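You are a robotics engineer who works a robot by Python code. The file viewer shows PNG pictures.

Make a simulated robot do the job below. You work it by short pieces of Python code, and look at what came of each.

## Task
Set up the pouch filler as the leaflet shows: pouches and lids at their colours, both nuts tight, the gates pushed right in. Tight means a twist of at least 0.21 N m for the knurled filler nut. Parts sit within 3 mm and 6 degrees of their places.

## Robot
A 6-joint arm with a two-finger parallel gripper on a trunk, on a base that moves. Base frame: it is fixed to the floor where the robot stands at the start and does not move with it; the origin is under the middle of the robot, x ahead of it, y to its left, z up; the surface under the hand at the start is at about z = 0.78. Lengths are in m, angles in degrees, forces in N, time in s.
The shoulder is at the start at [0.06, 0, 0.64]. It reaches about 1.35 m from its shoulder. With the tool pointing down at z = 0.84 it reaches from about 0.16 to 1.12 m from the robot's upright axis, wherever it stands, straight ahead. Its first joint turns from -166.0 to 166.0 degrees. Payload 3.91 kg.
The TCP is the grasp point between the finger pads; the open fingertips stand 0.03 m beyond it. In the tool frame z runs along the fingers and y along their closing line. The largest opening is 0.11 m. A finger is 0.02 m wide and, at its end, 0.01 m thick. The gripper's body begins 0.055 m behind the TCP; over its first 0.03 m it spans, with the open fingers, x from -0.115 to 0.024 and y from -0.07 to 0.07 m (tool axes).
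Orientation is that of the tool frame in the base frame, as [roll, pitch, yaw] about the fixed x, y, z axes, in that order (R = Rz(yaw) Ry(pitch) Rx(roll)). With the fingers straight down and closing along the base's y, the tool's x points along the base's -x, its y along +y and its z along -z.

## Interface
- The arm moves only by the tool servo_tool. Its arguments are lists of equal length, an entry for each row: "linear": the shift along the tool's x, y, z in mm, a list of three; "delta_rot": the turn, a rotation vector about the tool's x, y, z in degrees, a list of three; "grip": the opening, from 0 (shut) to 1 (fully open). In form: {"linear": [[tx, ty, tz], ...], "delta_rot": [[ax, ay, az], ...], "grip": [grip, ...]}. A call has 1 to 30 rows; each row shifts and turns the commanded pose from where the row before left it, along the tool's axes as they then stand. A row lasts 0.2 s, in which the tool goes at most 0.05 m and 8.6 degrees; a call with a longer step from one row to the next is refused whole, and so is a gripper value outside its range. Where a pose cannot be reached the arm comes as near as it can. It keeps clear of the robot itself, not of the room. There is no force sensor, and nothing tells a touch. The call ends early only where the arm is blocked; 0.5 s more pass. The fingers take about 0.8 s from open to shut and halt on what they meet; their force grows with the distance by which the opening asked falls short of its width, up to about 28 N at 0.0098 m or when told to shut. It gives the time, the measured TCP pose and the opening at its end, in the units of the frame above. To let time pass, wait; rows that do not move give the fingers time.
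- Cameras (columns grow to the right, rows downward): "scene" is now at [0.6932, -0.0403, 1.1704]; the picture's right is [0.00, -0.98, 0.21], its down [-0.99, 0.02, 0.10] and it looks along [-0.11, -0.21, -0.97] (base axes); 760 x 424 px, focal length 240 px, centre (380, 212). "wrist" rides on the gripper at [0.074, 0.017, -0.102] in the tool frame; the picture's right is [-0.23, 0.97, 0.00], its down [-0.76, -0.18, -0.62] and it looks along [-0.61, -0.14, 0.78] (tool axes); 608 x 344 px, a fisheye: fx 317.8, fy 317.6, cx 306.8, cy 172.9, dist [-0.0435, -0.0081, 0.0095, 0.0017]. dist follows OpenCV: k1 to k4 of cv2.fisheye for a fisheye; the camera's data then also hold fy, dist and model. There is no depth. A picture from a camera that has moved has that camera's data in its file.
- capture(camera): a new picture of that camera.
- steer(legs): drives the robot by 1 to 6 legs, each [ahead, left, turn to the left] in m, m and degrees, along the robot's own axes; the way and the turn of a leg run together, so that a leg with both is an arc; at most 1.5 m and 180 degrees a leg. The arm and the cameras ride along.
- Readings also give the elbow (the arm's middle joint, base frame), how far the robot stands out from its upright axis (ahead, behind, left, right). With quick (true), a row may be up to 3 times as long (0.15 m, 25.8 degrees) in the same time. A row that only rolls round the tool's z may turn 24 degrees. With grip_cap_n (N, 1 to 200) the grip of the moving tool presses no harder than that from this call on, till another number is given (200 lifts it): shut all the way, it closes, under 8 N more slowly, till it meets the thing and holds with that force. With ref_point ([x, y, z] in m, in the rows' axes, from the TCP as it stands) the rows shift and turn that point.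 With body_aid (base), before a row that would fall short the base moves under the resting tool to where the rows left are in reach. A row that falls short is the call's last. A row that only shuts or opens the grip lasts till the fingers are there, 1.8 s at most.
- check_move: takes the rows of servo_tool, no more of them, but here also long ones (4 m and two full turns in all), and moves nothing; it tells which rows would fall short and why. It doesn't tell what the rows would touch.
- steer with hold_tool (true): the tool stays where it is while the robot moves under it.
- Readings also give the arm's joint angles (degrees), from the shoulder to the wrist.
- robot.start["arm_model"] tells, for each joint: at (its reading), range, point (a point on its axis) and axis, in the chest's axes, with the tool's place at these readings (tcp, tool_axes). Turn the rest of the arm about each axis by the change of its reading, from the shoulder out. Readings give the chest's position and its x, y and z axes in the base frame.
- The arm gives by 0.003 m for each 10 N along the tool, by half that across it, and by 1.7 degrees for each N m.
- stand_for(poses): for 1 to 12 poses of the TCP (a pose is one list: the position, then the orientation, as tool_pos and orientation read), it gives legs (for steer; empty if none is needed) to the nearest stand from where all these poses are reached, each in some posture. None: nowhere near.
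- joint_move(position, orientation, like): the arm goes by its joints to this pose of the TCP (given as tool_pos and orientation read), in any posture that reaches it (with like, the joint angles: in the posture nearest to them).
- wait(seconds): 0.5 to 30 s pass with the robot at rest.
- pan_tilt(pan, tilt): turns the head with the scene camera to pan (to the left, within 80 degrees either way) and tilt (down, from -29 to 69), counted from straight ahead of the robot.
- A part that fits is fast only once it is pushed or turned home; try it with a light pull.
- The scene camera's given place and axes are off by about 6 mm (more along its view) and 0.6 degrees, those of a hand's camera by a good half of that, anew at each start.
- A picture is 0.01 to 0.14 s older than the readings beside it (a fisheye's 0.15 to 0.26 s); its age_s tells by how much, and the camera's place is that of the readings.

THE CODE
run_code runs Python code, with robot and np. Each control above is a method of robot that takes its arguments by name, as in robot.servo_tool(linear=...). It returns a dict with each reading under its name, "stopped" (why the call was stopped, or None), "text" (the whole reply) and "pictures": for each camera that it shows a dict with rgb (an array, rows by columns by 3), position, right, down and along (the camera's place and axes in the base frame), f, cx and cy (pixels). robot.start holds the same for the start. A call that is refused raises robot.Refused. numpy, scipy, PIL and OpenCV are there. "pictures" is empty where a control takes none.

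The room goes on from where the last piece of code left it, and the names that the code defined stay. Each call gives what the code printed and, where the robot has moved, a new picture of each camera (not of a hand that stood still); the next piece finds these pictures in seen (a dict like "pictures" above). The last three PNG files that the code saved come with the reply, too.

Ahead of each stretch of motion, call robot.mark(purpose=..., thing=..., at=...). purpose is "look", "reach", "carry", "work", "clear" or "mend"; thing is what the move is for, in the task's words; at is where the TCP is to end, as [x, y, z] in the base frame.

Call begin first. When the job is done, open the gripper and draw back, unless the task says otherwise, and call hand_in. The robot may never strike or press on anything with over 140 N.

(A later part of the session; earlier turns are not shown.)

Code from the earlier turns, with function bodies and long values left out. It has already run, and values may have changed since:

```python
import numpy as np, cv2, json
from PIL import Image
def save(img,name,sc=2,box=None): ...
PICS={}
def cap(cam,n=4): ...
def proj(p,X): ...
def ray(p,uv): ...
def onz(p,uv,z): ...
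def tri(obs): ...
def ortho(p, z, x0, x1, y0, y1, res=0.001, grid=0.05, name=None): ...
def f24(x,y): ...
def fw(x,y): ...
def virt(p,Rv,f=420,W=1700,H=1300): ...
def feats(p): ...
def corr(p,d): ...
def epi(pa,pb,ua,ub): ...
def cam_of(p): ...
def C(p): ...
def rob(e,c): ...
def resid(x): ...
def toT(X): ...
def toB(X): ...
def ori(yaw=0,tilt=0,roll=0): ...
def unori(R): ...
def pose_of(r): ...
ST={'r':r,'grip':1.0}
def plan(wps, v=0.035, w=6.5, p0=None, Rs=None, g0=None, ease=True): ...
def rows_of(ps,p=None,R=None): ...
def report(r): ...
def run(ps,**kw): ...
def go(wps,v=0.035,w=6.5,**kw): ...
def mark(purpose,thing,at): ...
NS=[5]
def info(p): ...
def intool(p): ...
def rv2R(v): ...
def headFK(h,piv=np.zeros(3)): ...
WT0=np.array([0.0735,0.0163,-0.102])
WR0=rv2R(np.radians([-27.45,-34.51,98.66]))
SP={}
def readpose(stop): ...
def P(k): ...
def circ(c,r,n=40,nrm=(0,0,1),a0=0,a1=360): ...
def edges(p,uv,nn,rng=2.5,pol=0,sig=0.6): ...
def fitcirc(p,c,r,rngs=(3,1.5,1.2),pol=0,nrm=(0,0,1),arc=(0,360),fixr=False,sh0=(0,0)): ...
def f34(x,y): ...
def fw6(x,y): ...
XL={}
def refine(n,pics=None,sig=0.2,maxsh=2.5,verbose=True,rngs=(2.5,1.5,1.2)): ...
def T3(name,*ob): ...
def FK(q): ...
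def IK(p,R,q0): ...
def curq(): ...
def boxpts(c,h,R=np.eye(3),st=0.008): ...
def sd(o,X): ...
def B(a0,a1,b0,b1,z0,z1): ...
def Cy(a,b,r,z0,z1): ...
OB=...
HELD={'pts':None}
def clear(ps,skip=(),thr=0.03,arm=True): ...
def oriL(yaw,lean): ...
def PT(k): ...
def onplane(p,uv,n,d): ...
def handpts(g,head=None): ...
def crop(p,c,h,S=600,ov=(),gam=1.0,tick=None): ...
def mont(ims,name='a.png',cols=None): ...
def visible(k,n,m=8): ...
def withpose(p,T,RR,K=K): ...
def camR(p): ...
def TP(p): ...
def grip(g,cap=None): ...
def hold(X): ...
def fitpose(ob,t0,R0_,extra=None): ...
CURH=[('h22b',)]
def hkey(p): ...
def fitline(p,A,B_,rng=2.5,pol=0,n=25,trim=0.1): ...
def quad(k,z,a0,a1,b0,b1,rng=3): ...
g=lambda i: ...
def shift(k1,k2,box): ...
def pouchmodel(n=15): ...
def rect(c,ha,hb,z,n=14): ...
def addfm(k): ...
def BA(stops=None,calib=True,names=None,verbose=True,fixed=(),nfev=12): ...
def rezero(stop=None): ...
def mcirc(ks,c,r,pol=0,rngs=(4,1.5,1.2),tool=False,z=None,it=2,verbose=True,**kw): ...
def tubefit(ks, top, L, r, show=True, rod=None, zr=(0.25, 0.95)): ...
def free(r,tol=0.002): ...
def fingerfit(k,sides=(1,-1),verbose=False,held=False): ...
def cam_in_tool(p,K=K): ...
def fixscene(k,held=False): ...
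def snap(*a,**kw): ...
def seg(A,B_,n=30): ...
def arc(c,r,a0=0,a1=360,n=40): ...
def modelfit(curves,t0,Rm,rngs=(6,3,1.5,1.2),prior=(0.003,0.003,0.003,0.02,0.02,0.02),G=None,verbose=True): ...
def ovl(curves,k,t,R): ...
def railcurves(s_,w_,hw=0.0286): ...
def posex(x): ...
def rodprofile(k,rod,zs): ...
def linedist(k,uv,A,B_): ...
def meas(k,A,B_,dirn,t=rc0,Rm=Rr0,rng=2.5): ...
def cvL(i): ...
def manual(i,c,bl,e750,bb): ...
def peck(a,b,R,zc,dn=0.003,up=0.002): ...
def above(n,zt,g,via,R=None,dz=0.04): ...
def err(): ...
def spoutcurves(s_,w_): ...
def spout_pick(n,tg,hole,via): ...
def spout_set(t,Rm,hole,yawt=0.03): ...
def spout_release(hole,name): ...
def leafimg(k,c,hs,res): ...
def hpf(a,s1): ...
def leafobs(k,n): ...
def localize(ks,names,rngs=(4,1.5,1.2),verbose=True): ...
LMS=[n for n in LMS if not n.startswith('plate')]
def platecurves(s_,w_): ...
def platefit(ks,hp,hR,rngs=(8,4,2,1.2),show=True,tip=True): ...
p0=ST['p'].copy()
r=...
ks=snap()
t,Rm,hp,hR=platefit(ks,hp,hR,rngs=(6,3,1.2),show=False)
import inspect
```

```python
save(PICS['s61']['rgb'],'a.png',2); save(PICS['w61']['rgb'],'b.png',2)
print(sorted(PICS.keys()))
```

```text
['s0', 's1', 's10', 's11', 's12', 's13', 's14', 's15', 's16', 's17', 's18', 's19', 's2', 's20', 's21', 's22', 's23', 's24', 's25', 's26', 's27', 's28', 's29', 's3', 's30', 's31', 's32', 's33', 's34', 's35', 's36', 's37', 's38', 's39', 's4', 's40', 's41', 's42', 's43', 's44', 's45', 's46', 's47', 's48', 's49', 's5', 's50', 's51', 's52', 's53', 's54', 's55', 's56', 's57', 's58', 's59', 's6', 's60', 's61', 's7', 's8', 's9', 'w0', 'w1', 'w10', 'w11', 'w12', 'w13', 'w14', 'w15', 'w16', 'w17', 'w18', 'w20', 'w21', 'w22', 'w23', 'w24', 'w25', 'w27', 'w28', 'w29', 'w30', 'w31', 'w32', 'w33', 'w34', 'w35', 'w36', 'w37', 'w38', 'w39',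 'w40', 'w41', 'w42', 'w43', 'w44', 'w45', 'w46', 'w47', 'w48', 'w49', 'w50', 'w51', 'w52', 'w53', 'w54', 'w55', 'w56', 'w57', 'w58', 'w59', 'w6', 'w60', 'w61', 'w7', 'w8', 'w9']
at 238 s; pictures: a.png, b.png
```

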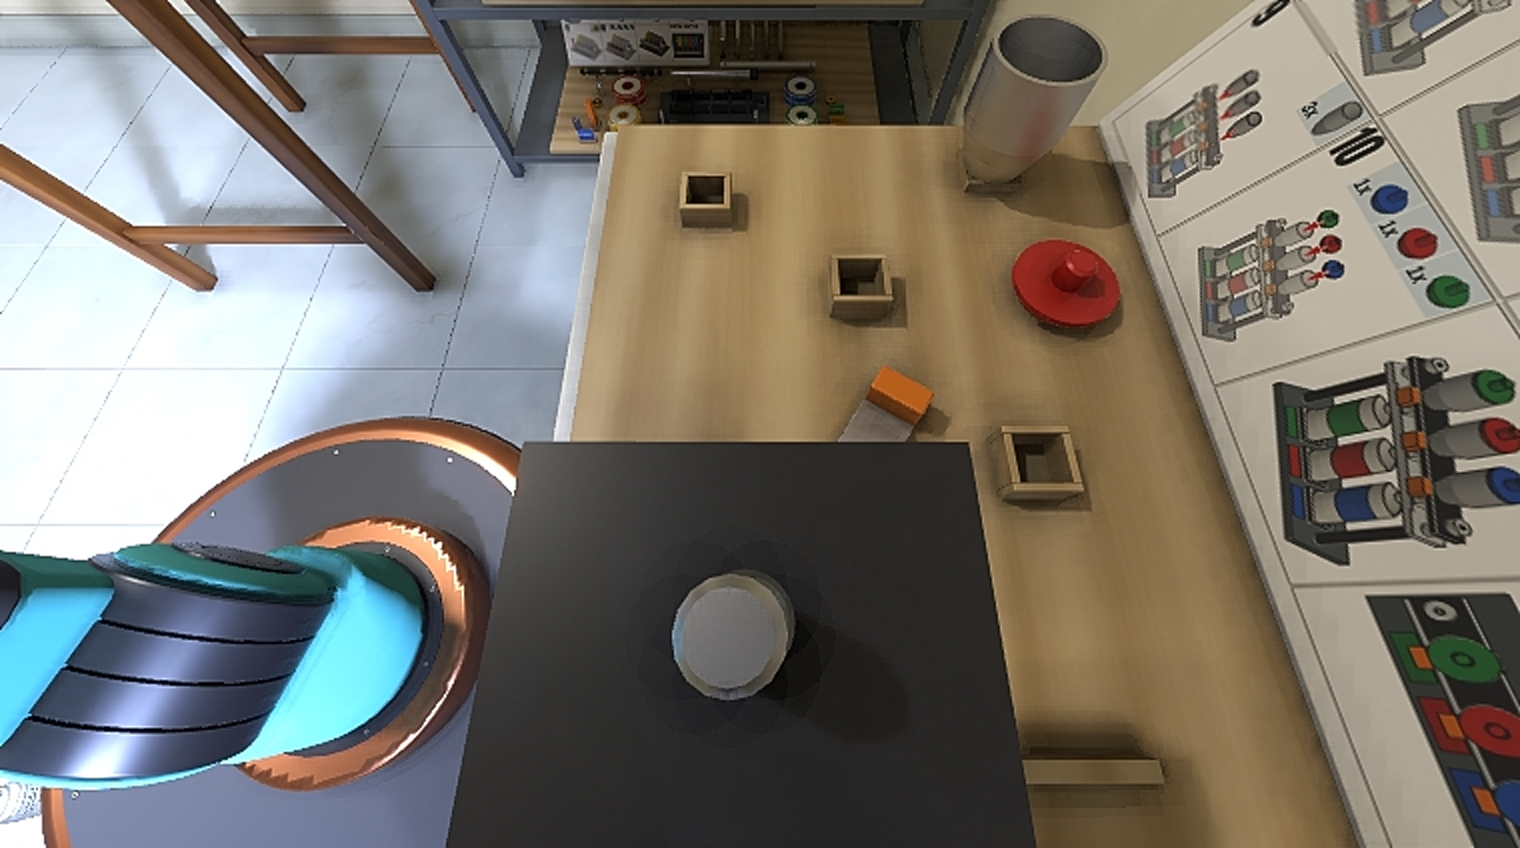

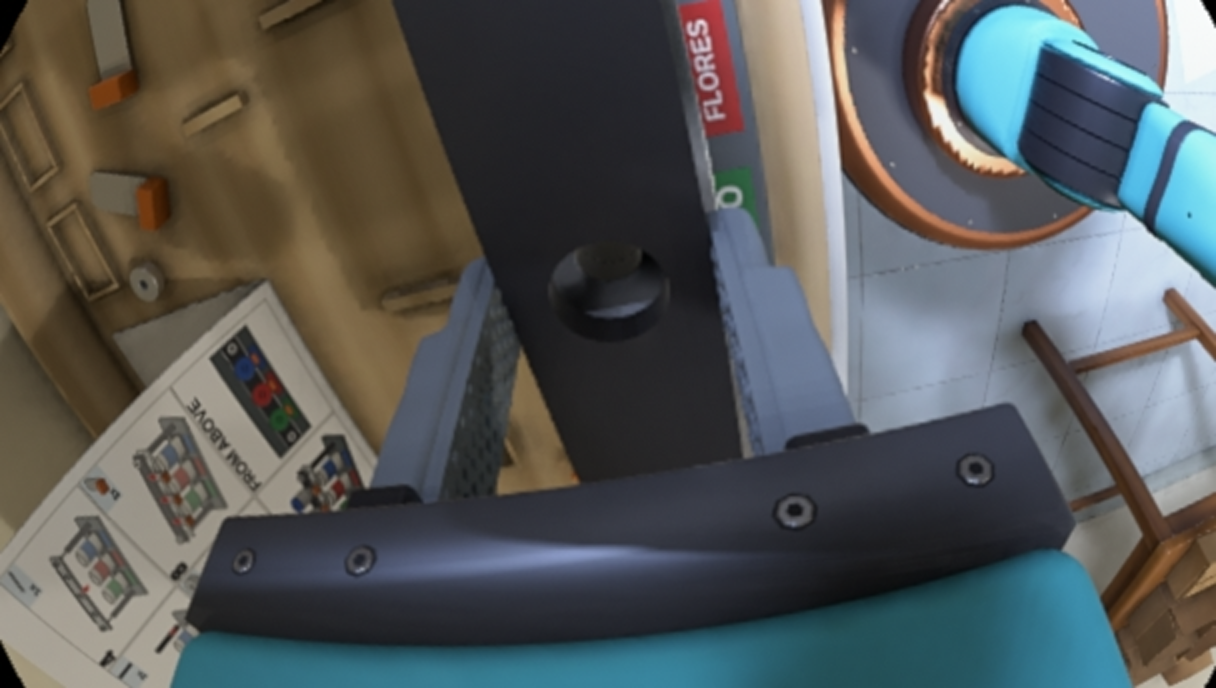

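```python
for k,v in OB.items(): print(k,v)
print(headFK([0,22]),WT0,WR0)
im=leafimg
g=np.arange(0,1400)
def leafrect(k,res=0.0003):
    bs=np.arange(0.37,-0.06,-res); us=np.arange(0.31,-0.005,-res)
    Bv,Uv=np.meshgrid(bs,us)
    o=np.array([0.728,0,0.794]); u=np.array([0.150,0,0.264]); u/=np.linalg.norm(u)
    X=o+Bv[...,None]*np.array([0,1,0])+Uv[...,None]*u
    uv=proj(P(k),X).astype(np.float32)
    return cv2.remap(PICS[k]['rgb'],uv[...,0],uv[...,1],cv2.INTER_CUBIC)
for k in sorted(PICS,key=lambda s:(s[0],int(s[1:]))):
    if k[0]=='s': print(k,P(k)['position'].round(2),P(k)['along'].round(2),end=' | ')
```

```text
table ('box', array([ 0.67  , -0.0925,  0.766 ]), array([0.28  , 0.4625, 0.026 ]), array([[1., 0., 0.],
       [0., 1., 0.],
       [0., 0., 1.]]))
wall ('box', array([1.0875, 0.    , 1.    ]), array([0.1125, 2.    , 1.    ]), array([[1., 0., 0.],
       [0., 1., 0.],
       [0., 0., 1.]]))
backboard ('box', array([ 0.9425, -0.0925,  0.824 ]), array([0.0075, 0.4625, 0.034 ]), array([[1., 0., 0.],
       [0., 1., 0.],
       [0., 0., 1.]]))
leaflet ('box', array([0.8035, 0.155 , 0.925 ]), array([0.003, 0.21 , 0.154]), array([[ 0.87064811,  0.        ,  0.49190637],
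       [ 0.        ,  1.        ,  0.        ],
       [-0.49190637,  0.        ,  0.87064811]]))
base ('box', array([ 0.489 , -0.1125,  0.7995]), array([0.064 , 0.1765, 0.0075]), array([[1., 0., 0.],
       [0., 1., 0.],
       [0., 0., 1.]]))
rodL ('cyl', np.float64(0.48868402399749106), np.float64(0.04213876171056529), 0.0035, 0.792, 1.0)
rodR ('cyl', np.float64(0.487925684967149), np.float64(-0.26201720926382926), 0.0035, 0.792, 1.0)
hopL ('cyl', 0.6464, 0.3203, 0.03, 0.79, 0.872)
hopR ('cyl', 0.7734, -0.493, 0.03, 0.79, 0.872)
hop2 ('cyl', 0.8861, -0.431, 0.03, 0.79, 0.872)
nut ('cyl', 0.4649, 0.104, 0.015, 0.79, 0.807)
nut2 ('cyl', 0.8322, -0.0908, 0.015, 0.79, 0.807)
lidR ('cyl', 0.6723, 0.2218, 0.032, 0.79, 0.82)
house ('box', array([ 0.835, -0.75 ,  0.955]), array([0.115, 0.15 , 0.165]), array([[1., 0., 0.],
       [0., 1., 0.],
       [0., 0., 1.]]))
table2 ('box', array([ 0.67 , -1.035,  0.795]), array([0.28 , 0.465, 0.055]), array([[1., 0., 0.],
       [0., 1., 0.],
       [0., 0., 1.]]))
frames ('box', array([ 0.48875, -0.11125,  0.80475]), array([0.02375, 0.12575, 0.01275]), array([[1., 0., 0.],
       [0., 1., 0.],
       [0., 0., 1.]]))
pB ('box', array([ 0.4885 , -0.19925,  0.862  ]), array([0.0185 , 0.03325, 0.055  ]), array([[1., 0., 0.],
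       [0., 1., 0.],
       [0., 0., 1.]]))
pR ('box', array([ 0.4885 , -0.11125,  0.862  ]), array([0.0185 , 0.03325, 0.055  ]), array([[1., 0., 0.],
       [0., 1., 0.],
       [0., 0., 1.]]))
pG ('box', array([ 0.4885 , -0.02275,  0.862  ]), array([0.0185 , 0.03325, 0.055  ]), array([[1., 0., 0.],
       [0., 1., 0.],
       [0., 0., 1.]]))
spL ('cyl', np.float64(0.48868402399749106), np.float64(0.04213876171056529), 0.011, 0.792, 0.948)
spR ('cyl', np.float64(0.487925684967149), np.float64(-0.26201720926382926), 0.011, 0.792, 0.948)
rail ('box', array([ 0.48875, -0.11   ,  0.954  ]), array([0.02925, 0.171  , 0.007  ]), array([[1., 0., 0.],
       [0., 1., 0.],
       [0., 0., 1.]]))
bossL ('cyl', np.float64(0.4885847964815857), np.float64(0.04189469096482268), 0.011, 0.95, 0.974)
bossR ('cyl', np.float64(0.4879481546724662), np.float64(-0.2622491448951058), 0.011, 0.95, 0.974)
sp1 ('box', array([ 0.48952741, -0.0219658 ,  0.966     ]), array([0.024, 0.024, 0.008]), array([[1., 0., 0.],
       [0., 1., 0.],
       [0., 0., 1.]]))
sp2 ('box', array([ 0.48961025, -0.10978074,  0.966     ]), array([0.024, 0.024, 0.008]), array([[1., 0., 0.],
       [0., 1., 0.],
       [0., 0., 1.]]))
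sp3 ('box', array([ 0.48966926, -0.19744696,  0.966     ]), array([0.024, 0.024, 0.008]), array([[1., 0., 0.],
       [0., 1., 0.],
       [0., 0., 1.]]))
gate2 ('box', array([ 0.776 , -0.25  ,  0.7945]), array([0.024 , 0.045 , 0.0025]), array([[1., 0., 0.],
       [0., 1., 0.],
       [0., 0., 1.]]))
(array([-0.07245482, -0.001     , -0.0313179 ]), array([[ 0.        ,  0.92718385,  0.37460659],
       [-1.        ,  0.        ,  0.        ],
       [ 0.        , -0.37460659,  0.92718385]])) [ 0.0735  0.0163 -0.102 ] [[-2.25579757e-01 -7.61681122e-01 -6.07417189e-01]
 [ 9.74224679e-01 -1.76506289e-01 -1.40469943e-01]
 [-2.19649860e-04 -6.23447991e-01  7.81864792e-01]]
s0 [0.68 0.14 1.15] [-0.04 -0.23 -0.97] | s1 [0.73 0.18 1.18] [ 0.47  0.13 -0.87] | s2 [0.71 0.1  1.18] [ 0.25 -0.57 -0.79] | s3 [0.63 0.12 1.16] [-0.43 -0.35 -0.83] | s4 [0.69 0.2  1.16] [ 0.06  0.36 -0.93] | s5 [0.7  0.12 1.16] [ 0.12 -0.4  -0.91] | s6 [ 0.71 -0.16  1.17] [ 0.01 -0.42 -0.91] | s7 [ 0.67 -0.11  1.16] [-0.37 -0.   -0.93] | s8 [ 0.89 -0.26  0.98] [-0.   -0.52 -0.85] | s9 [ 0.87 -0.26  0.97] [-0.   -0.52 -0.85] | s10 [ 0.49 -0.13  0.95] [-0.   -0.52 -0.85] | s11 [ 0.51 -0.06  0.95] [ 0.2   0.05 -0.98] | s12 [ 0.54 -0.08  0.87] [ 0.29 -0.71 -0.64] | s13 [ 0.54 -0.08  0.86] [ 0.27 -0.73 -0.63] | s14 [ 0.54 -0.08  0.86] [ 0.27 -0.73 -0.63] | s15 [ 0.49 -0.2   0.95] [ 0.63  0.02 -0.77] | s16 [ 0.49 -0.2   0.94] [ 0.64  0.02 -0.77] | s17 [ 0.49 -0.2   0.94] [ 0.63  0.03 -0.77] | s18 [ 0.49 -0.2   0.93] [ 0.63  0.03 -0.77] | s19 [ 0.48 -0.2   1.02] [ 0.51  0.02 -0.86] | s20 [ 0.91 -0.23  0.99] [ 0.23  0.01 -0.97] | s21 [ 0.9  -0.24  0.99] [ 0.24  0.01 -0.97] | s22 [ 0.53 -0.11  0.97] [ 0.24  0.   -0.97] | s23 [ 0.53 -0.11  0.95] [ 0.24  0.   -0.97] | s24 [ 0.92 -0.13  0.99] [ 0.23  0.   -0.97] | s25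 [ 0.53 -0.02  0.97] [ 0.24  0.   -0.97] | s26 [ 0.53 -0.02  1.09] [ 0.07 -0.   -1.  ] | s27 [0.53 0.29 1.  ] [-0.37  0.   -0.93] | s28 [0.56 0.04 1.17] [-0.36  0.   -0.93] | s29 [0.55 0.04 0.97] [-0.36  0.   -0.93] | s30 [ 0.6  -0.46  1.  ] [-0.37 -0.   -0.93] | s31 [ 0.55 -0.26  1.17] [-0.36  0.   -0.93] | s32 [ 0.55 -0.26  1.07] [-0.36  0.   -0.93] | s33 [ 0.62 -0.04  0.89] [-0.   -0.36 -0.93] | s34 [ 0.49 -0.04  1.04] [ 0.   -0.36 -0.93] | s35 [ 0.49 -0.04  1.03] [ 0.   -0.36 -0.93] | s36 [ 0.49 -0.04  1.01] [ 0.01 -0.37 -0.93] | s37 [0.45 0.05 1.04] [-0.33  0.43 -0.84] | s38 [0.45 0.05 1.04] [-0.33  0.43 -0.84] | s39 [0.46 0.05 1.03] [-0.33  0.43 -0.84] | s40 [0.46 0.05 1.03] [-0.33  0.43 -0.84] | s41 [ 0.49 -0.04  1.  ] [ 0.   -0.37 -0.93] | s42 [ 0.49 -0.04  1.  ] [-0.   -0.37 -0.93] | s43 [ 0.49 -0.04  0.99] [ 0.01 -0.37 -0.93] | s44 [ 0.49 -0.04  0.99] [ 0.   -0.36 -0.93] | s45 [ 0.49 -0.04  0.97] [ 0.01 -0.36 -0.93] | s46 [ 0.58 -0.06  1.11] [-0.36  0.   -0.93] | s47 [0.7  0.11 0.91] [-0.36  0.   -0.93] | s48 [ 0.56 -0.02  1.04] [-0.36 -0.   -0.93] | s49 [ 0.56 -0.02  1.01] [-0.36 -0.   -0.93] | s50 [0.61 0.22 0.91] [-0.36 -0.   -0.93] | s51 [ 0.56 -0.11  1.04] [-0.36 -0.   -0.93] | s52 [ 0.55 -0.11  1.01] [-0.36  0.   -0.93] | s53 [ 0.52 -0.44  0.91] [-0.36  0.   -0.93] | s54 [ 0.56 -0.2   1.04] [-0.36  0.   -0.93] | s55 [ 0.56 -0.2   1.01] [-0.36  0.   -0.93] | s56 [ 0.61 -0.18  1.1 ] [-0.35 -0.09 -0.93] | s57 [ 0.71 -0.2   0.88] [ 0.   -0.37 -0.93] | s58 [0.49 0.04 1.06] [ 0.    0.37 -0.93] | s59 [0.49 0.04 1.04] [ 0.    0.37 -0.93] | s60 [0.49 0.04 1.04] [ 0.    0.37 -0.93] | s61 [0.49 0.04 1.03] [ 0.    0.37 -0.93] |
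at 238 s; pictures: none, as the robot has not moved
```

```python
Image.fromarray(leafrect('s1',0.00028)).save('a.png')
save(PICS['s7']['rgb'],'b.png',2); save(PICS['s24']['rgb'],'c.png',2)
```

```text
at 238 s; pictures: a.png, b.png, c.png
```

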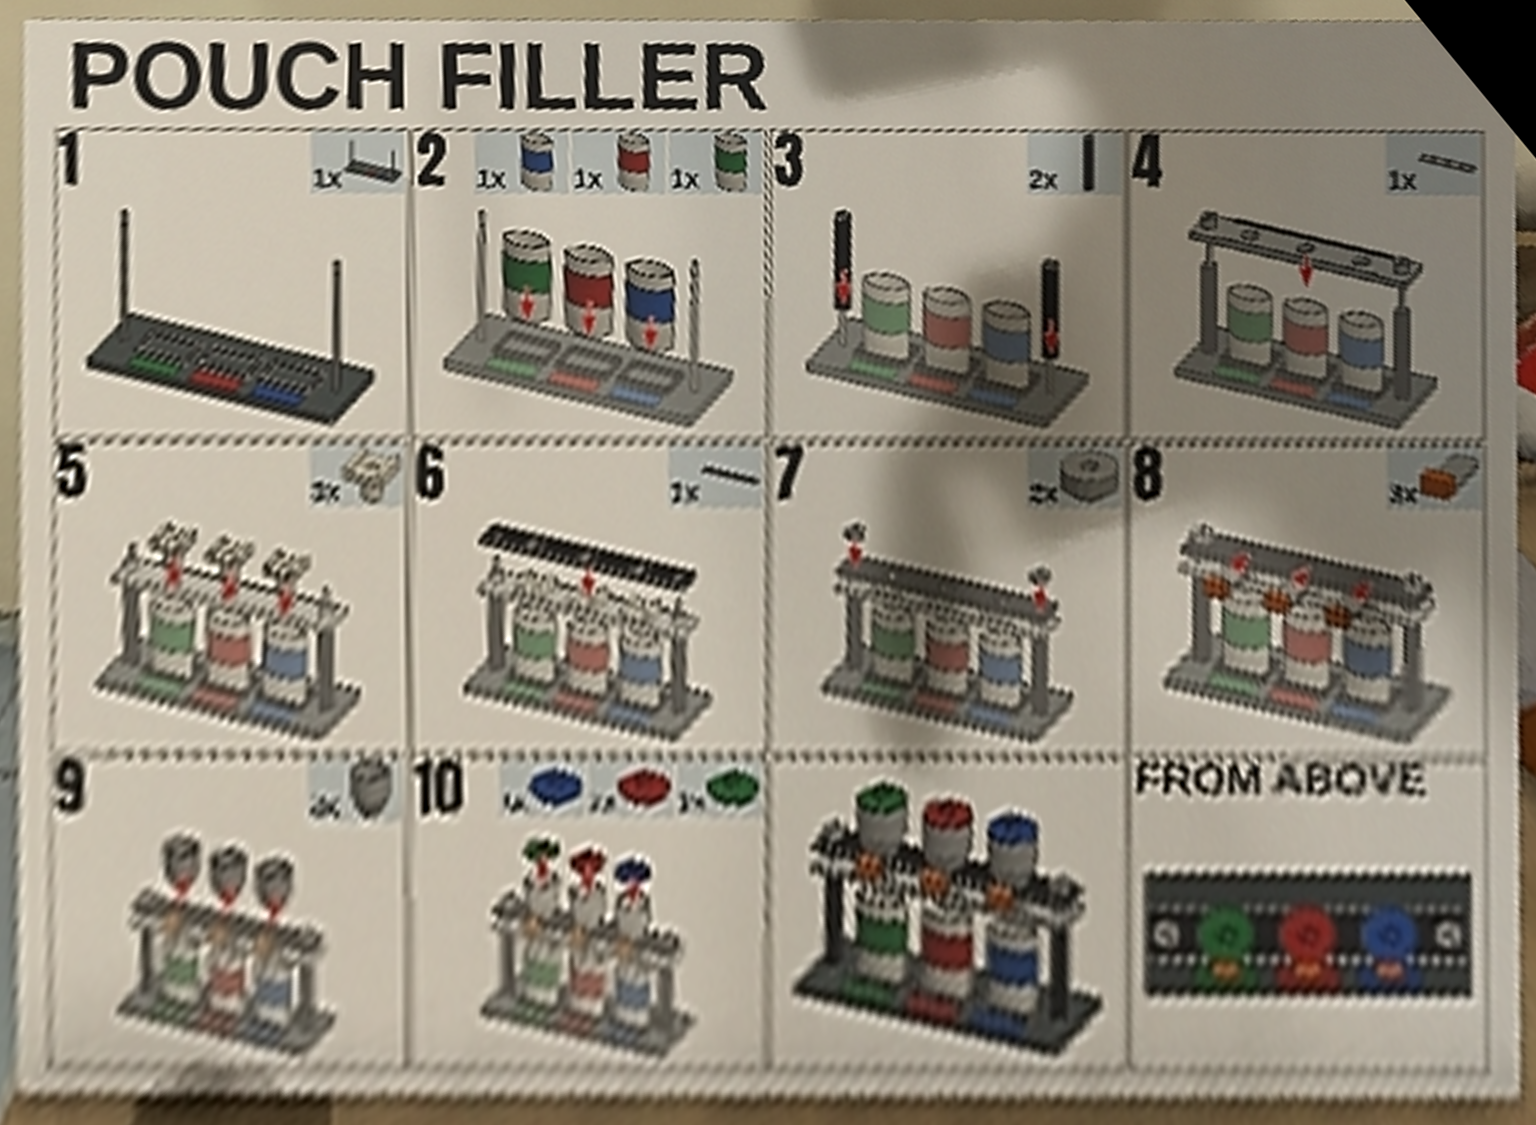

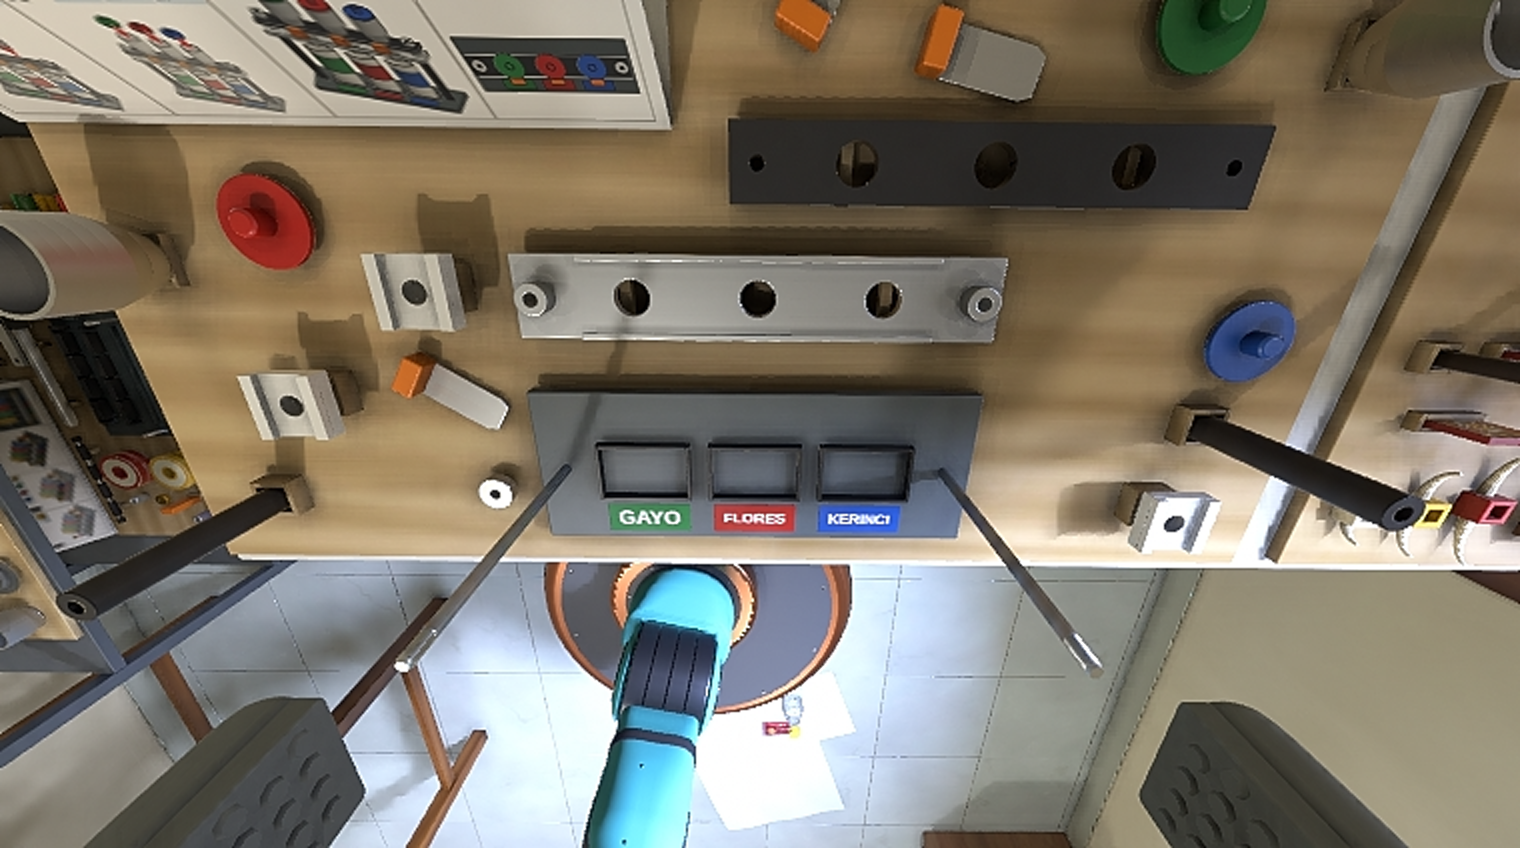

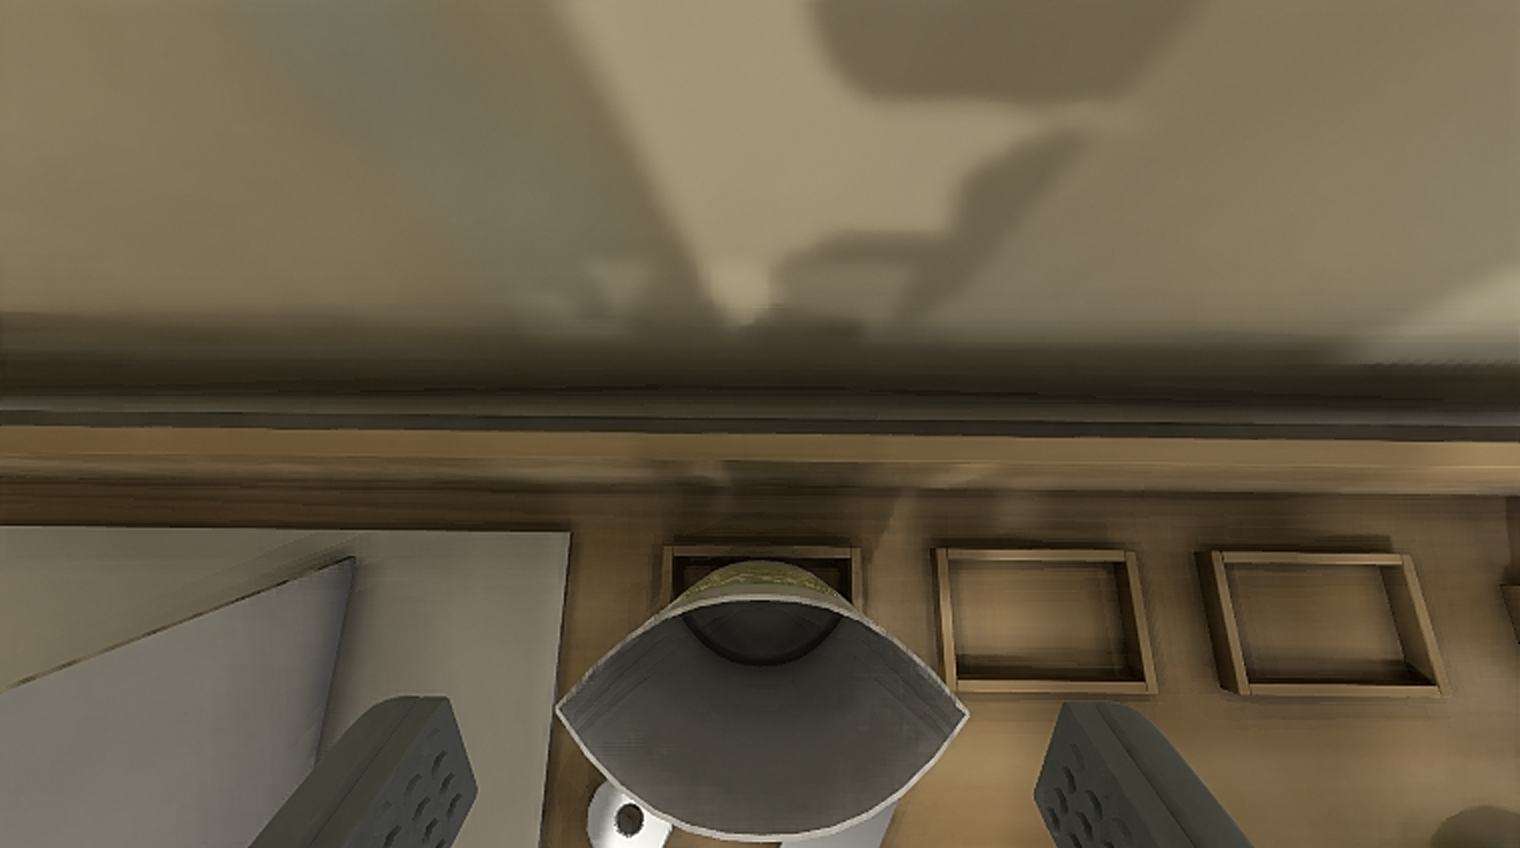

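```python
print(onz(P('s24'),(176,279),0.795), onz(P('s24'),(286,266),0.795))
OB['plate']=B(0.465,0.513,-0.280,0.060,0.974,0.984)
OB['leafsup']=B(0.80,0.912,0.02,0.035,0.79,0.93)
OB['leaffoot']=B(0.728,0.923,-0.055,0.365,0.79,0.796)
OB['gate1h']=Cy(0.575,0.16,0.018,0.79,0.815); OB['gate2h']=Cy(0.785,-0.215,0.018,0.79,0.815); OB['gate3h']=Cy(0.79,-0.125,0.018,0.79,0.815)
OB['nut']=Cy(0.4636,0.1048,0.015,0.79,0.807); OB['nut2']=Cy(0.8304,-0.0889,0.015,0.79,0.807)
OB['lidG']=Cy(0.7904,-0.3797,0.03,0.79,0.82); OB['lidB']=Cy(0.5952,-0.4769,0.03,0.79,0.82)
OB['holderL']=B(0.442,0.472,0.275,0.305,0.79,0.815); OB['holderB']=B(0.533,0.565,0.205,0.238,0.79,0.815); OB['holderA']=B(0.612,0.645,0.097,0.130,0.79,0.815)
def static(p,R,g,skip=(),head=(0,22),fing=True):
    H=handpts(g,head); H['wrist']=np.array([[0.055*np.cos(t),0.055*np.sin(t),-z] for t in np.arange(0,6.28,0.3) for z in np.arange(0.165,0.32,0.015)])
    best=[]
    for k,X in H.items():
        Y=p+X@R.T
        for on,o in OB.items():
            if on in skip or (k=='fing' and on in('table','leaffoot')): continue
            best.append((sd(o,Y).min(),k,on))
    best.sort(); return best[:3]
def nutpose(c,yaw,tilt,ztip=0.7945):
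    R=ori(yaw,tilt); # grasp point at the nut centre, s along tool z
    # lowest finger corner at ztip
    zc=c[2]-0.0075
    low=0.01*abs(np.sin(np.radians(tilt)))
    s=(zc-ztip-low)/np.cos(np.radians(tilt))
    return np.array([c[0],c[1],zc])-R[:,2]*(0.03-s),R
print(ori(0,20)[:,2])
for n in['nut','nut2']:
    out=[]
    for yaw in range(-180,180,15):
        for tilt in(-30,-20,-15,-10,0,10,15,20,30):
            p,R=nutpose(XL[n],yaw,tilt); b=static(p,R,0.42,skip=(n,))
            out.append((round(b[0][0]*1000,1),yaw,tilt,[(round(x[0]*1000),x[1],x[2]) for x in b]))
    for T in(0,10,15,20,30):
        for o in sorted([o for o in out if abs(o[2])==T],reverse=True)[:4]: print(n,o)
```

```text
[0.91049313 0.02803315 0.795     ] [ 0.92121274 -0.05668464  0.795     ]
[ 0.34202014  0.         -0.93969262]
nut (np.float64(-3.5), 75, 0, [(-3, 'body', 'rail'), (-2, 'body', 'plate'), (6, 'wrist', 'plate')])
nut (np.float64(-3.5), 30, 0, [(-3, 'body', 'rail'), (-2, 'body', 'plate'), (1, 'body', 'spL')])
nut (np.float64(-3.5), 15, 0, [(-3, 'body', 'rail'), (-2, 'body', 'plate'), (1, 'body', 'spL')])
nut (np.float64(-3.5), 0, 0, [(-3, 'body', 'rail'), (-3, 'body', 'spL'), (-3, 'body', 'bossL')])
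nut (np.float64(8.1), 60, -10, [(8, 'body', 'rail'), (11, 'wcam', 'rail'), (13, 'body', 'plate')])
nut (np.float64(3.9), -120, 10, [(4, 'head', 'rail'), (8, 'body', 'rail'), (10, 'head', 'spL')])
nut (np.float64(1.7), 75, -10, [(2, 'wcam', 'rail'), (10, 'wcam', 'plate'), (20, 'body', 'rail')])
nut (np.float64(-0.1), -15, 10, [(0, 'body', 'rail'), (4, 'head', 'rail'), (6, 'fing', 'base')])
nut (np.float64(13.7), 60, -15, [(14, 'wcam', 'rail'), (15, 'fing', 'base'), (19, 'body', 'rail')])
nut (np.float64(7.5), 45, -15, [(8, 'body', 'rail'), (10, 'fing', 'base'), (12, 'body', 'spL')])
nut (np.float64(5.8), -135, 15, [(6, 'head', 'rail'), (8, 'body', 'rail'), (10, 'fing', 'base')])
nut (np.float64(3.9), 75, -15, [(4, 'wcam', 'rail'), (11, 'wcam', 'plate'), (22, 'fing', 'base')])
nut (np.float64(15.7), 60, -20, [(16, 'fing', 'base'), (16, 'wcam', 'rail'), (19, 'head', 'holderB')])
nut (np.float64(10.4), 45, -20, [(10, 'fing', 'base'), (11, 'head', 'gate1h'), (16, 'body', 'rail')])
nut (np.float64(7.7), 0, 20, [(8, 'fing', 'base'), (9, 'head', 'rail'), (12, 'body', 'rail')])
nut (np.float64(6.4), 75, -20, [(6, 'wcam', 'rail'), (14, 'wcam', 'plate'), (15, 'head', 'holderB')])
nut (np.float64(16.3), 120, -30, [(16, 'head', 'table'), (16, 'wcam', 'rail'), (17, 'fing', 'base')])
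nut (np.float64(16.3), 105, -30, [(16, 'head', 'table'), (19, 'wcam', 'plate'), (20, 'wcam', 'rail')])
nut (np.float64(16.3), 90, -30, [(16, 'head', 'table'), (20, 'wcam', 'plate'), (20, 'wcam', 'rail')])
nut (np.float64(10.8), 135, -30, [(11, 'wcam', 'rail'), (11, 'fing', 'base'), (13, 'wcam', 'plate')])
nut2 (np.float64(-1.5), -90, 0, [(-2, 'wrist', 'leaflet'), (-1, 'body', 'leaflet'), (0, 'wcam', 'leaflet')])
nut2 (np.float64(-2.5), -105, 0, [(-2, 'body', 'leaflet'), (-2, 'wrist', 'leaflet'), (5, 'wcam', 'leafsup')])
nut2 (np.float64(-2.6), -15, 0, [(-3, 'body', 'leaflet'), (-3, 'wrist', 'leaflet'), (5, 'fing', 'gate3h')])
nut2 (np.float64(-2.7), 15, 0, [(-3, 'body', 'leaflet'), (-2, 'wrist', 'leaflet'), (8, 'head', 'backboard')])
nut2 (np.float64(4.4), -105, -10, [(4, 'wcam', 'leaflet'), (9, 'body', 'leaflet'), (14, 'fing', 'gate3h')])
nut2 (np.float64(-2.1), 60, 10, [(-2, 'body', 'leaflet'), (13, 'head', 'leaflet'), (14, 'head', 'leafsup')])
nut2 (np.float64(-2.1), -120, -10, [(-2, 'body', 'leaflet'), (15, 'wcam', 'leaflet'), (16, 'wrist', 'leaflet')])
nut2 (np.float64(-2.3), 0, -10, [(-2, 'head', 'backboard'), (-2, 'body', 'leaflet'), (-1, 'wrist', 'leaflet')])
nut2 (np.float64(4.8), -120, -15, [(5, 'body', 'leaflet'), (7, 'wcam', 'leaflet'), (18, 'fing', 'gate3h')])
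nut2 (np.float64(4.5), 60, 15, [(5, 'head', 'leaflet'), (5, 'body', 'leaflet'), (18, 'fing', 'gate3h')])
nut2 (np.float64(0.7), -105, -15, [(1, 'wcam', 'leaflet'), (12, 'fing', 'gate3h'), (18, 'body', 'leaflet')])
nut2 (np.float64(-2.1), 165, 15, [(-2, 'head', 'leaflet'), (1, 'wrist', 'leaflet'), (5, 'fing', 'gate3h')])
nut2 (np.float64(10.1), -120, -20, [(10, 'wcam', 'leaflet'), (12, 'body', 'leaflet'), (13, 'head', 'gate2h')])
nut2 (np.float64(4.2), -105, -20, [(4, 'wcam', 'leaflet'), (10, 'fing', 'gate3h'), (14, 'head', 'gate2h')])
nut2 (np.float64(1.0), 45, 20, [(1, 'body', 'leaflet'), (7, 'head', 'leaflet'), (21, 'fing', 'leaflet')])
nut2 (np.float64(1.0), -135, -20, [(1, 'body', 'leaflet'), (15, 'head', 'gate2h'), (17, 'wcam', 'leaflet')])
nut2 (np.float64(6.6), -135, -30, [(7, 'head', 'gate2h'), (10, 'body', 'leaflet'), (16, 'head', 'table')])
nut2 (np.float64(-0.2), -150, -30, [(0, 'body', 'leaflet'), (14, 'fing', 'gate3h'), (16, 'head', 'table')])
nut2 (np.float64(-0.6), -105, -30, [(-1, 'head', 'gate2h'), (6, 'fing', 'gate3h'), (11, 'wcam', 'leaflet')])
nut2 (np.float64(-0.8), 30, 30, [(-1, 'head', 'leaflet'), (0, 'body', 'leaflet'), (14, 'fing', 'gate3h')])
at 238 s; pictures: none, as the robot has not moved
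```

```python
out=[]
for yaw in range(48,72,3):
    for tilt in(-14,-16,-18,-20):
        p,R=nutpose(XL['nut'],yaw,tilt); b=static(p,R,0.40,skip=('nut',))
        out.append((round(b[0][0]*1000,1),yaw,tilt,[(round(x[0]*1000),x[1],x[2]) for x in b]))
for o in sorted(out,reverse=True)[:6]: print(o)
print(ST['r']['text'])
```

```text
(np.float64(16.2), 60, -20, [(16, 'wcam', 'rail'), (16, 'fing', 'base'), (19, 'head', 'holderB')])
(np.float64(15.4), 60, -18, [(15, 'wcam', 'rail'), (16, 'fing', 'base'), (21, 'head', 'gate1h')])
(np.float64(15.0), 57, -18, [(15, 'fing', 'base'), (17, 'wcam', 'rail'), (17, 'head', 'gate1h')])
(np.float64(14.9), 57, -16, [(15, 'fing', 'base'), (16, 'wcam', 'rail'), (18, 'body', 'rail')])
(np.float64(14.9), 57, -20, [(15, 'head', 'gate1h'), (15, 'fing', 'base'), (18, 'wcam', 'rail')])
(np.float64(14.7), 57, -14, [(15, 'body', 'rail'), (15, 'fing', 'base'), (15, 'wcam', 'rail')])
clock: 237.8
tool_pos: [0.445, -0.231, 1.0005]
orientation: [180.0, -0.3, -105.2]
grip_width: 0.0475
joint angles: [30.9, -14.4, 0.0, 111.2, -0.2, 83.1, -105.6]
elbow: [-0.0298, 0.0555, 1.2254]
robot x, y, heading: [0.0005, 0.0038, -0.0]
stands out: [0.52, 0.305, 0.305, 0.324]
chest position: [0.0614, -0.0004, 0.6397]
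chest axes: [[1.0, 0.0, -0.0018], [0.0, 1.0, 0.0005], [0.0018, -0.0005, 1.0]]
head pan, tilt: [0.1, -21.1]
at 238 s; pictures: none, as the robot has not moved
```

```python
p0=ST['p'].copy()
tgN,RN=nutpose(XL['nut'],58,-17); print(tgN)
HELD['pts']=None
wps=[(p0+[0,0,-0.0006],None,0.55),(p0+[0,0.005,0.045],None,0.55),(np.array([0.478,0.06,1.055]),ori(70,-8),0.45),(tgN+[0,0.012,0.17],RN,0.42),(tgN+[0,0.003,0.075],RN,0.42),(tgN+[0,0,0.035],RN,0.42,0.02)]
ps=plan(wps[1:],p0=wps[0][0],g0=0.55)
_h=ST['r']['head pan, tilt']; ST['r']['head pan, tilt']=[0,22]
clear(ps+plan([(tgN,RN,0.42)],p0=ps[-1][0],Rs=RN,g0=0.42),skip=('nut',))
ST['r']['head pan, tilt']=_h
L,D,G=rows_of(ps); print(robot.check_move(linear=L,delta_rot=D,grip=G)['text'])
```

```text
[0.46798747 0.11179171 0.82611286]
rows 17 endq [ -3.  -8. 126. -11.  76. -36.] fing-table 2@16; fing-plate 5@0; fing-sp2 9@0; fing-rodL 13@7; body-rail 14@15; fing-base 15@16; wcam-rail 16@16; body-plate 17@13; head-gate1h 20@16; wcam-plate 21@15; fing-rail 21@0; head-holderB 23@16; fing-bossL 24@8; fing-spL 26@15; body-spL 28@16; body-bossL 29@15; wrist-rail 29@16
every row is in reach
at 238 s; pictures: scene, wrist
```

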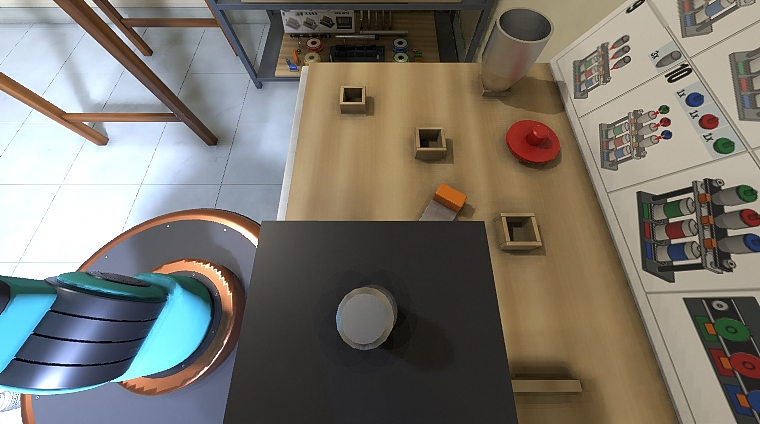

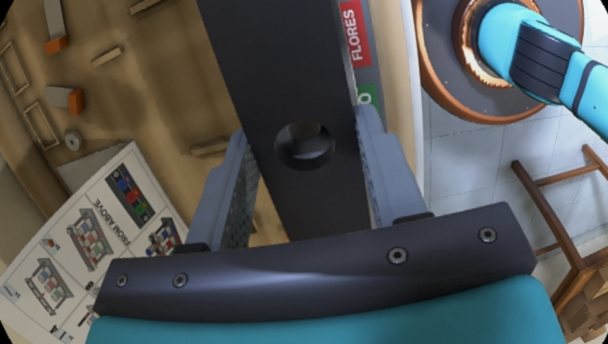

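```python
mark('carry','black plate',p0+[0,0,-0.0006]); go([(p0+[0,0,-0.0006],None,0)])
mark('clear','black plate',p0+[0,0.005,0.045]); grip(0.55)
ST['r']=robot.pan_tilt(pan=0,tilt=22); CURH[0]=('h22d',)
mark('reach','knurled nut',tgN)
run(plan([(p0+[0,0.005,0.05],None,0.55),(np.array([0.478,0.06,1.06]),ori(70,-8),0.45)]+wps[3:]))
ks=snap(62); print(ks); localize(ks,LMS)
```

```text
t=238.1 tcp [ 0.4894 -0.1088  1.0004] ypr [89.7 -0.3  0. ] err_mm [ 1.4 -0.5 -0. ] w 0.0475 J [30.9, -14.4, 0.0, 111.2, -0.2, 83.0, -105.7] 
t=239.1 tcp [ 0.4899 -0.1079  0.9981] ypr [89.6 -0.4 -0.4] err_mm [ 1.8  0.5 -2.3] w 0.0605 J [31.0, -14.5, 0.0, 111.4, -0.1, 82.5, -105.8] 
t=244.2 tcp [0.4672 0.1106 0.8594] ypr [ 58.  -17.1  -0.3] err_mm [-0.8 -1.1 -1.7] w 0.0467 J [-3.5, -10.1, 0.0, 123.4, -11.2, 79.8, -36.4] 
pics ['s62', 'w62'] pose [0.4675 0.1106 0.8601] [ 58.1  -17.04  -0.4 ] vs cmd [-0.5 -1.2 -1.1] w 0.0467 head [0.1, 21.9]
['s62', 'w62']
loc 62 3 bad [] vs read [0.7 0.  0. ] [ 0.  0. -0.] vs cmd [ 0.2 -1.2 -1. ]
at 245 s; pictures: scene, wrist
```

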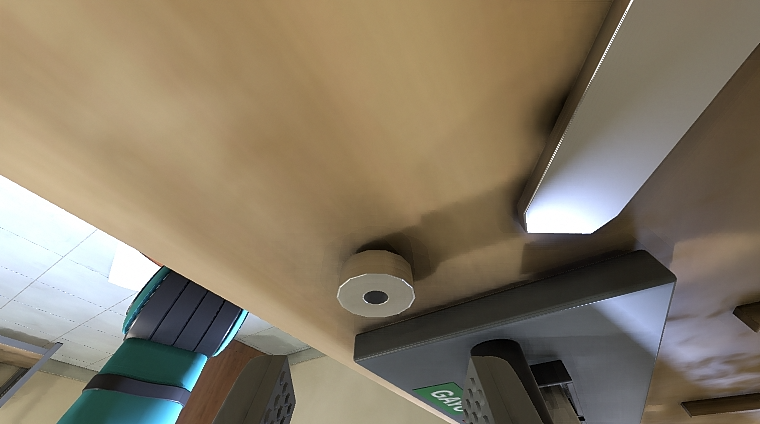

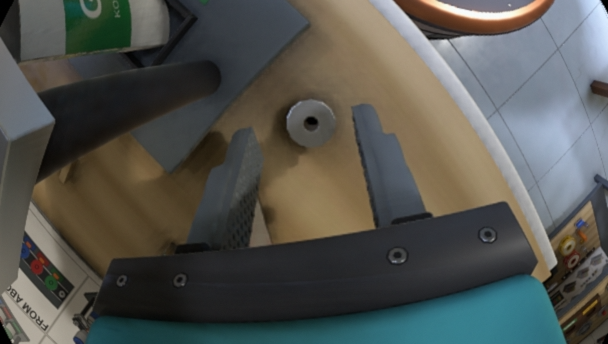

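```python
fingerfit('s62',verbose=True)
c=mcirc(['s62','w62'],XL['nut'],0.004)
c2=mcirc(['s62','w62'],XL['nut'],0.0147)
T,R=SP[62]
print('tool',(R.T@(c-T)*1000).round(2))
mont([crop('s62',XL['nut'],55,800,[circ(c,0.015,24),circ(c,0.004,12),circ(c-[0,0,0.015],0.015,24)]),crop('w62',XL['nut'],45,800,[circ(c,0.015,24),circ(c,0.004,12)])],'a.png')
print(ST['r']['stands out'],ST['r']['tool_pos'])
```

```text
s62 {1: ([0.0, -0.7], np.float64(0.09)), -1: ([-0.5, -1.3], np.float64(0.17))}
[0.4636 0.1048 0.8068] [[0.1, 0.0], [0.1, -0.0]] [('s62', np.float64(4.24), 0.09), ('w62', np.float64(4.09), 0.1)]
[0.4636 0.1048 0.8067] [[0.1, 0.0], [0.1, -0.0]] [('s62', np.float64(13.93), 0.46), ('w62', np.float64(13.91), 0.19)]
tool [-8.58  1.18 53.14]
[0.605, 0.305, 0.305, 0.305] [0.48, -0.0132, 0.8595]
at 245 s; pictures: a.png
```

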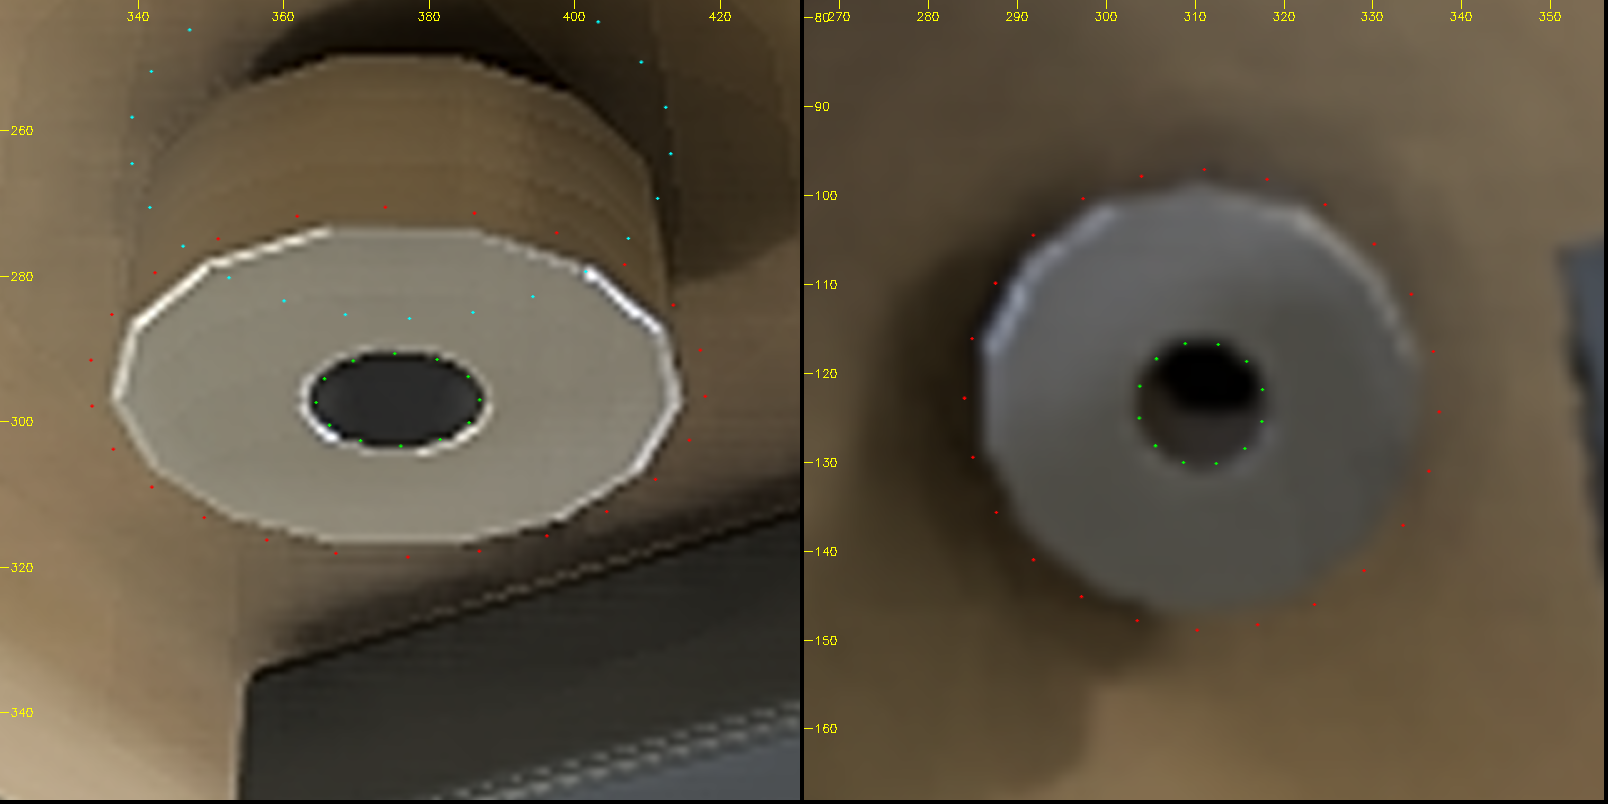

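```python
p=P('s62')
d=p['position']-c; d[2]=0; d/=np.linalg.norm(d)
for uv in[(375,249.3),(375,273.3)]:
    X=onplane(p,uv,d,d@c+0.0135); print(X)
mont([crop('s62',(378,262),45,900,gam=0.5),crop('s61',(1,1),45,10)],'a.png')
print(onz(p,(355,334),0.792),onz(p,(355,334),0.795))
```

```text
[0.47050641 0.11641748 0.79636554]
[0.47062004 0.11634516 0.8067248 ]
[0.42171244 0.05997277 0.792     ] [0.42568047 0.06520369 0.795     ]
at 245 s; pictures: a.png
```

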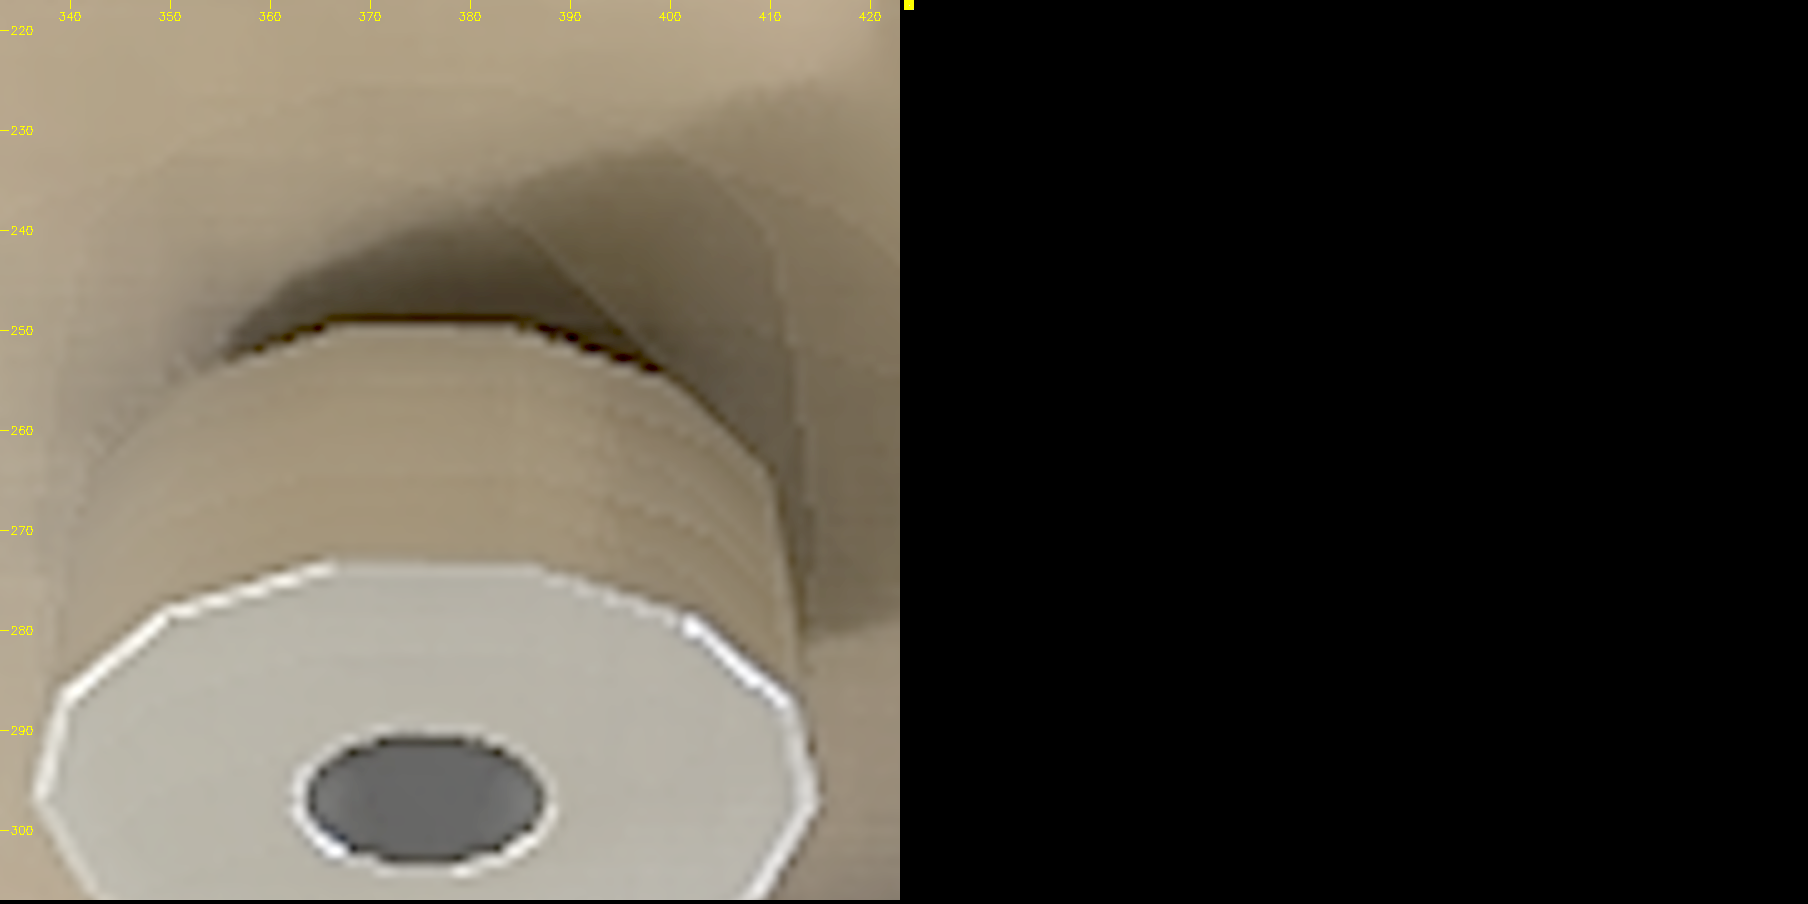

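```python
e=err(); print(e)
tg=tgN-e
mark('reach','knurled nut',tgN)
go([(tg+[0,0,0.012],None,0.40),(tg,None,0.38,0.01)],v=0.02)
grip(0.0,200)
LMS.remove('nut'); OB.pop('nut')
ks=snap(63); localize(ks,LMS)
```

```text
[ 0.00022336 -0.00117213 -0.00103402]
t=246.1 tcp [0.4681 0.1126 0.8266] ypr [ 58.1 -17.1  -0.2] err_mm [ 0.3 -0.3 -0.5] w 0.0426 J [-3.7, -8.8, 0.0, 126.0, -11.4, 76.0, -35.5] 
t=246.8 tcp [0.4688 0.1116 0.8266] ypr [ 58.1 -17.1  -0.2] err_mm [ 1.  -1.4 -0.5] w 0.0259 J [-3.7, -8.7, 0.0, 125.9, -11.4, 76.1, -35.5] 
pics ['s63', 'w63'] pose [0.4683 0.1121 0.8259] [ 58.07 -17.11  -0.28] vs cmd [ 0.6 -0.9 -1.3] w 0.0259 head [0.1, 21.9]
loc 63 0 bad [] vs read [0. 0. 0.] [0. 0. 0.] vs cmd [ 0.6 -0.9 -1.3]
at 247 s; pictures: scene, wrist
```

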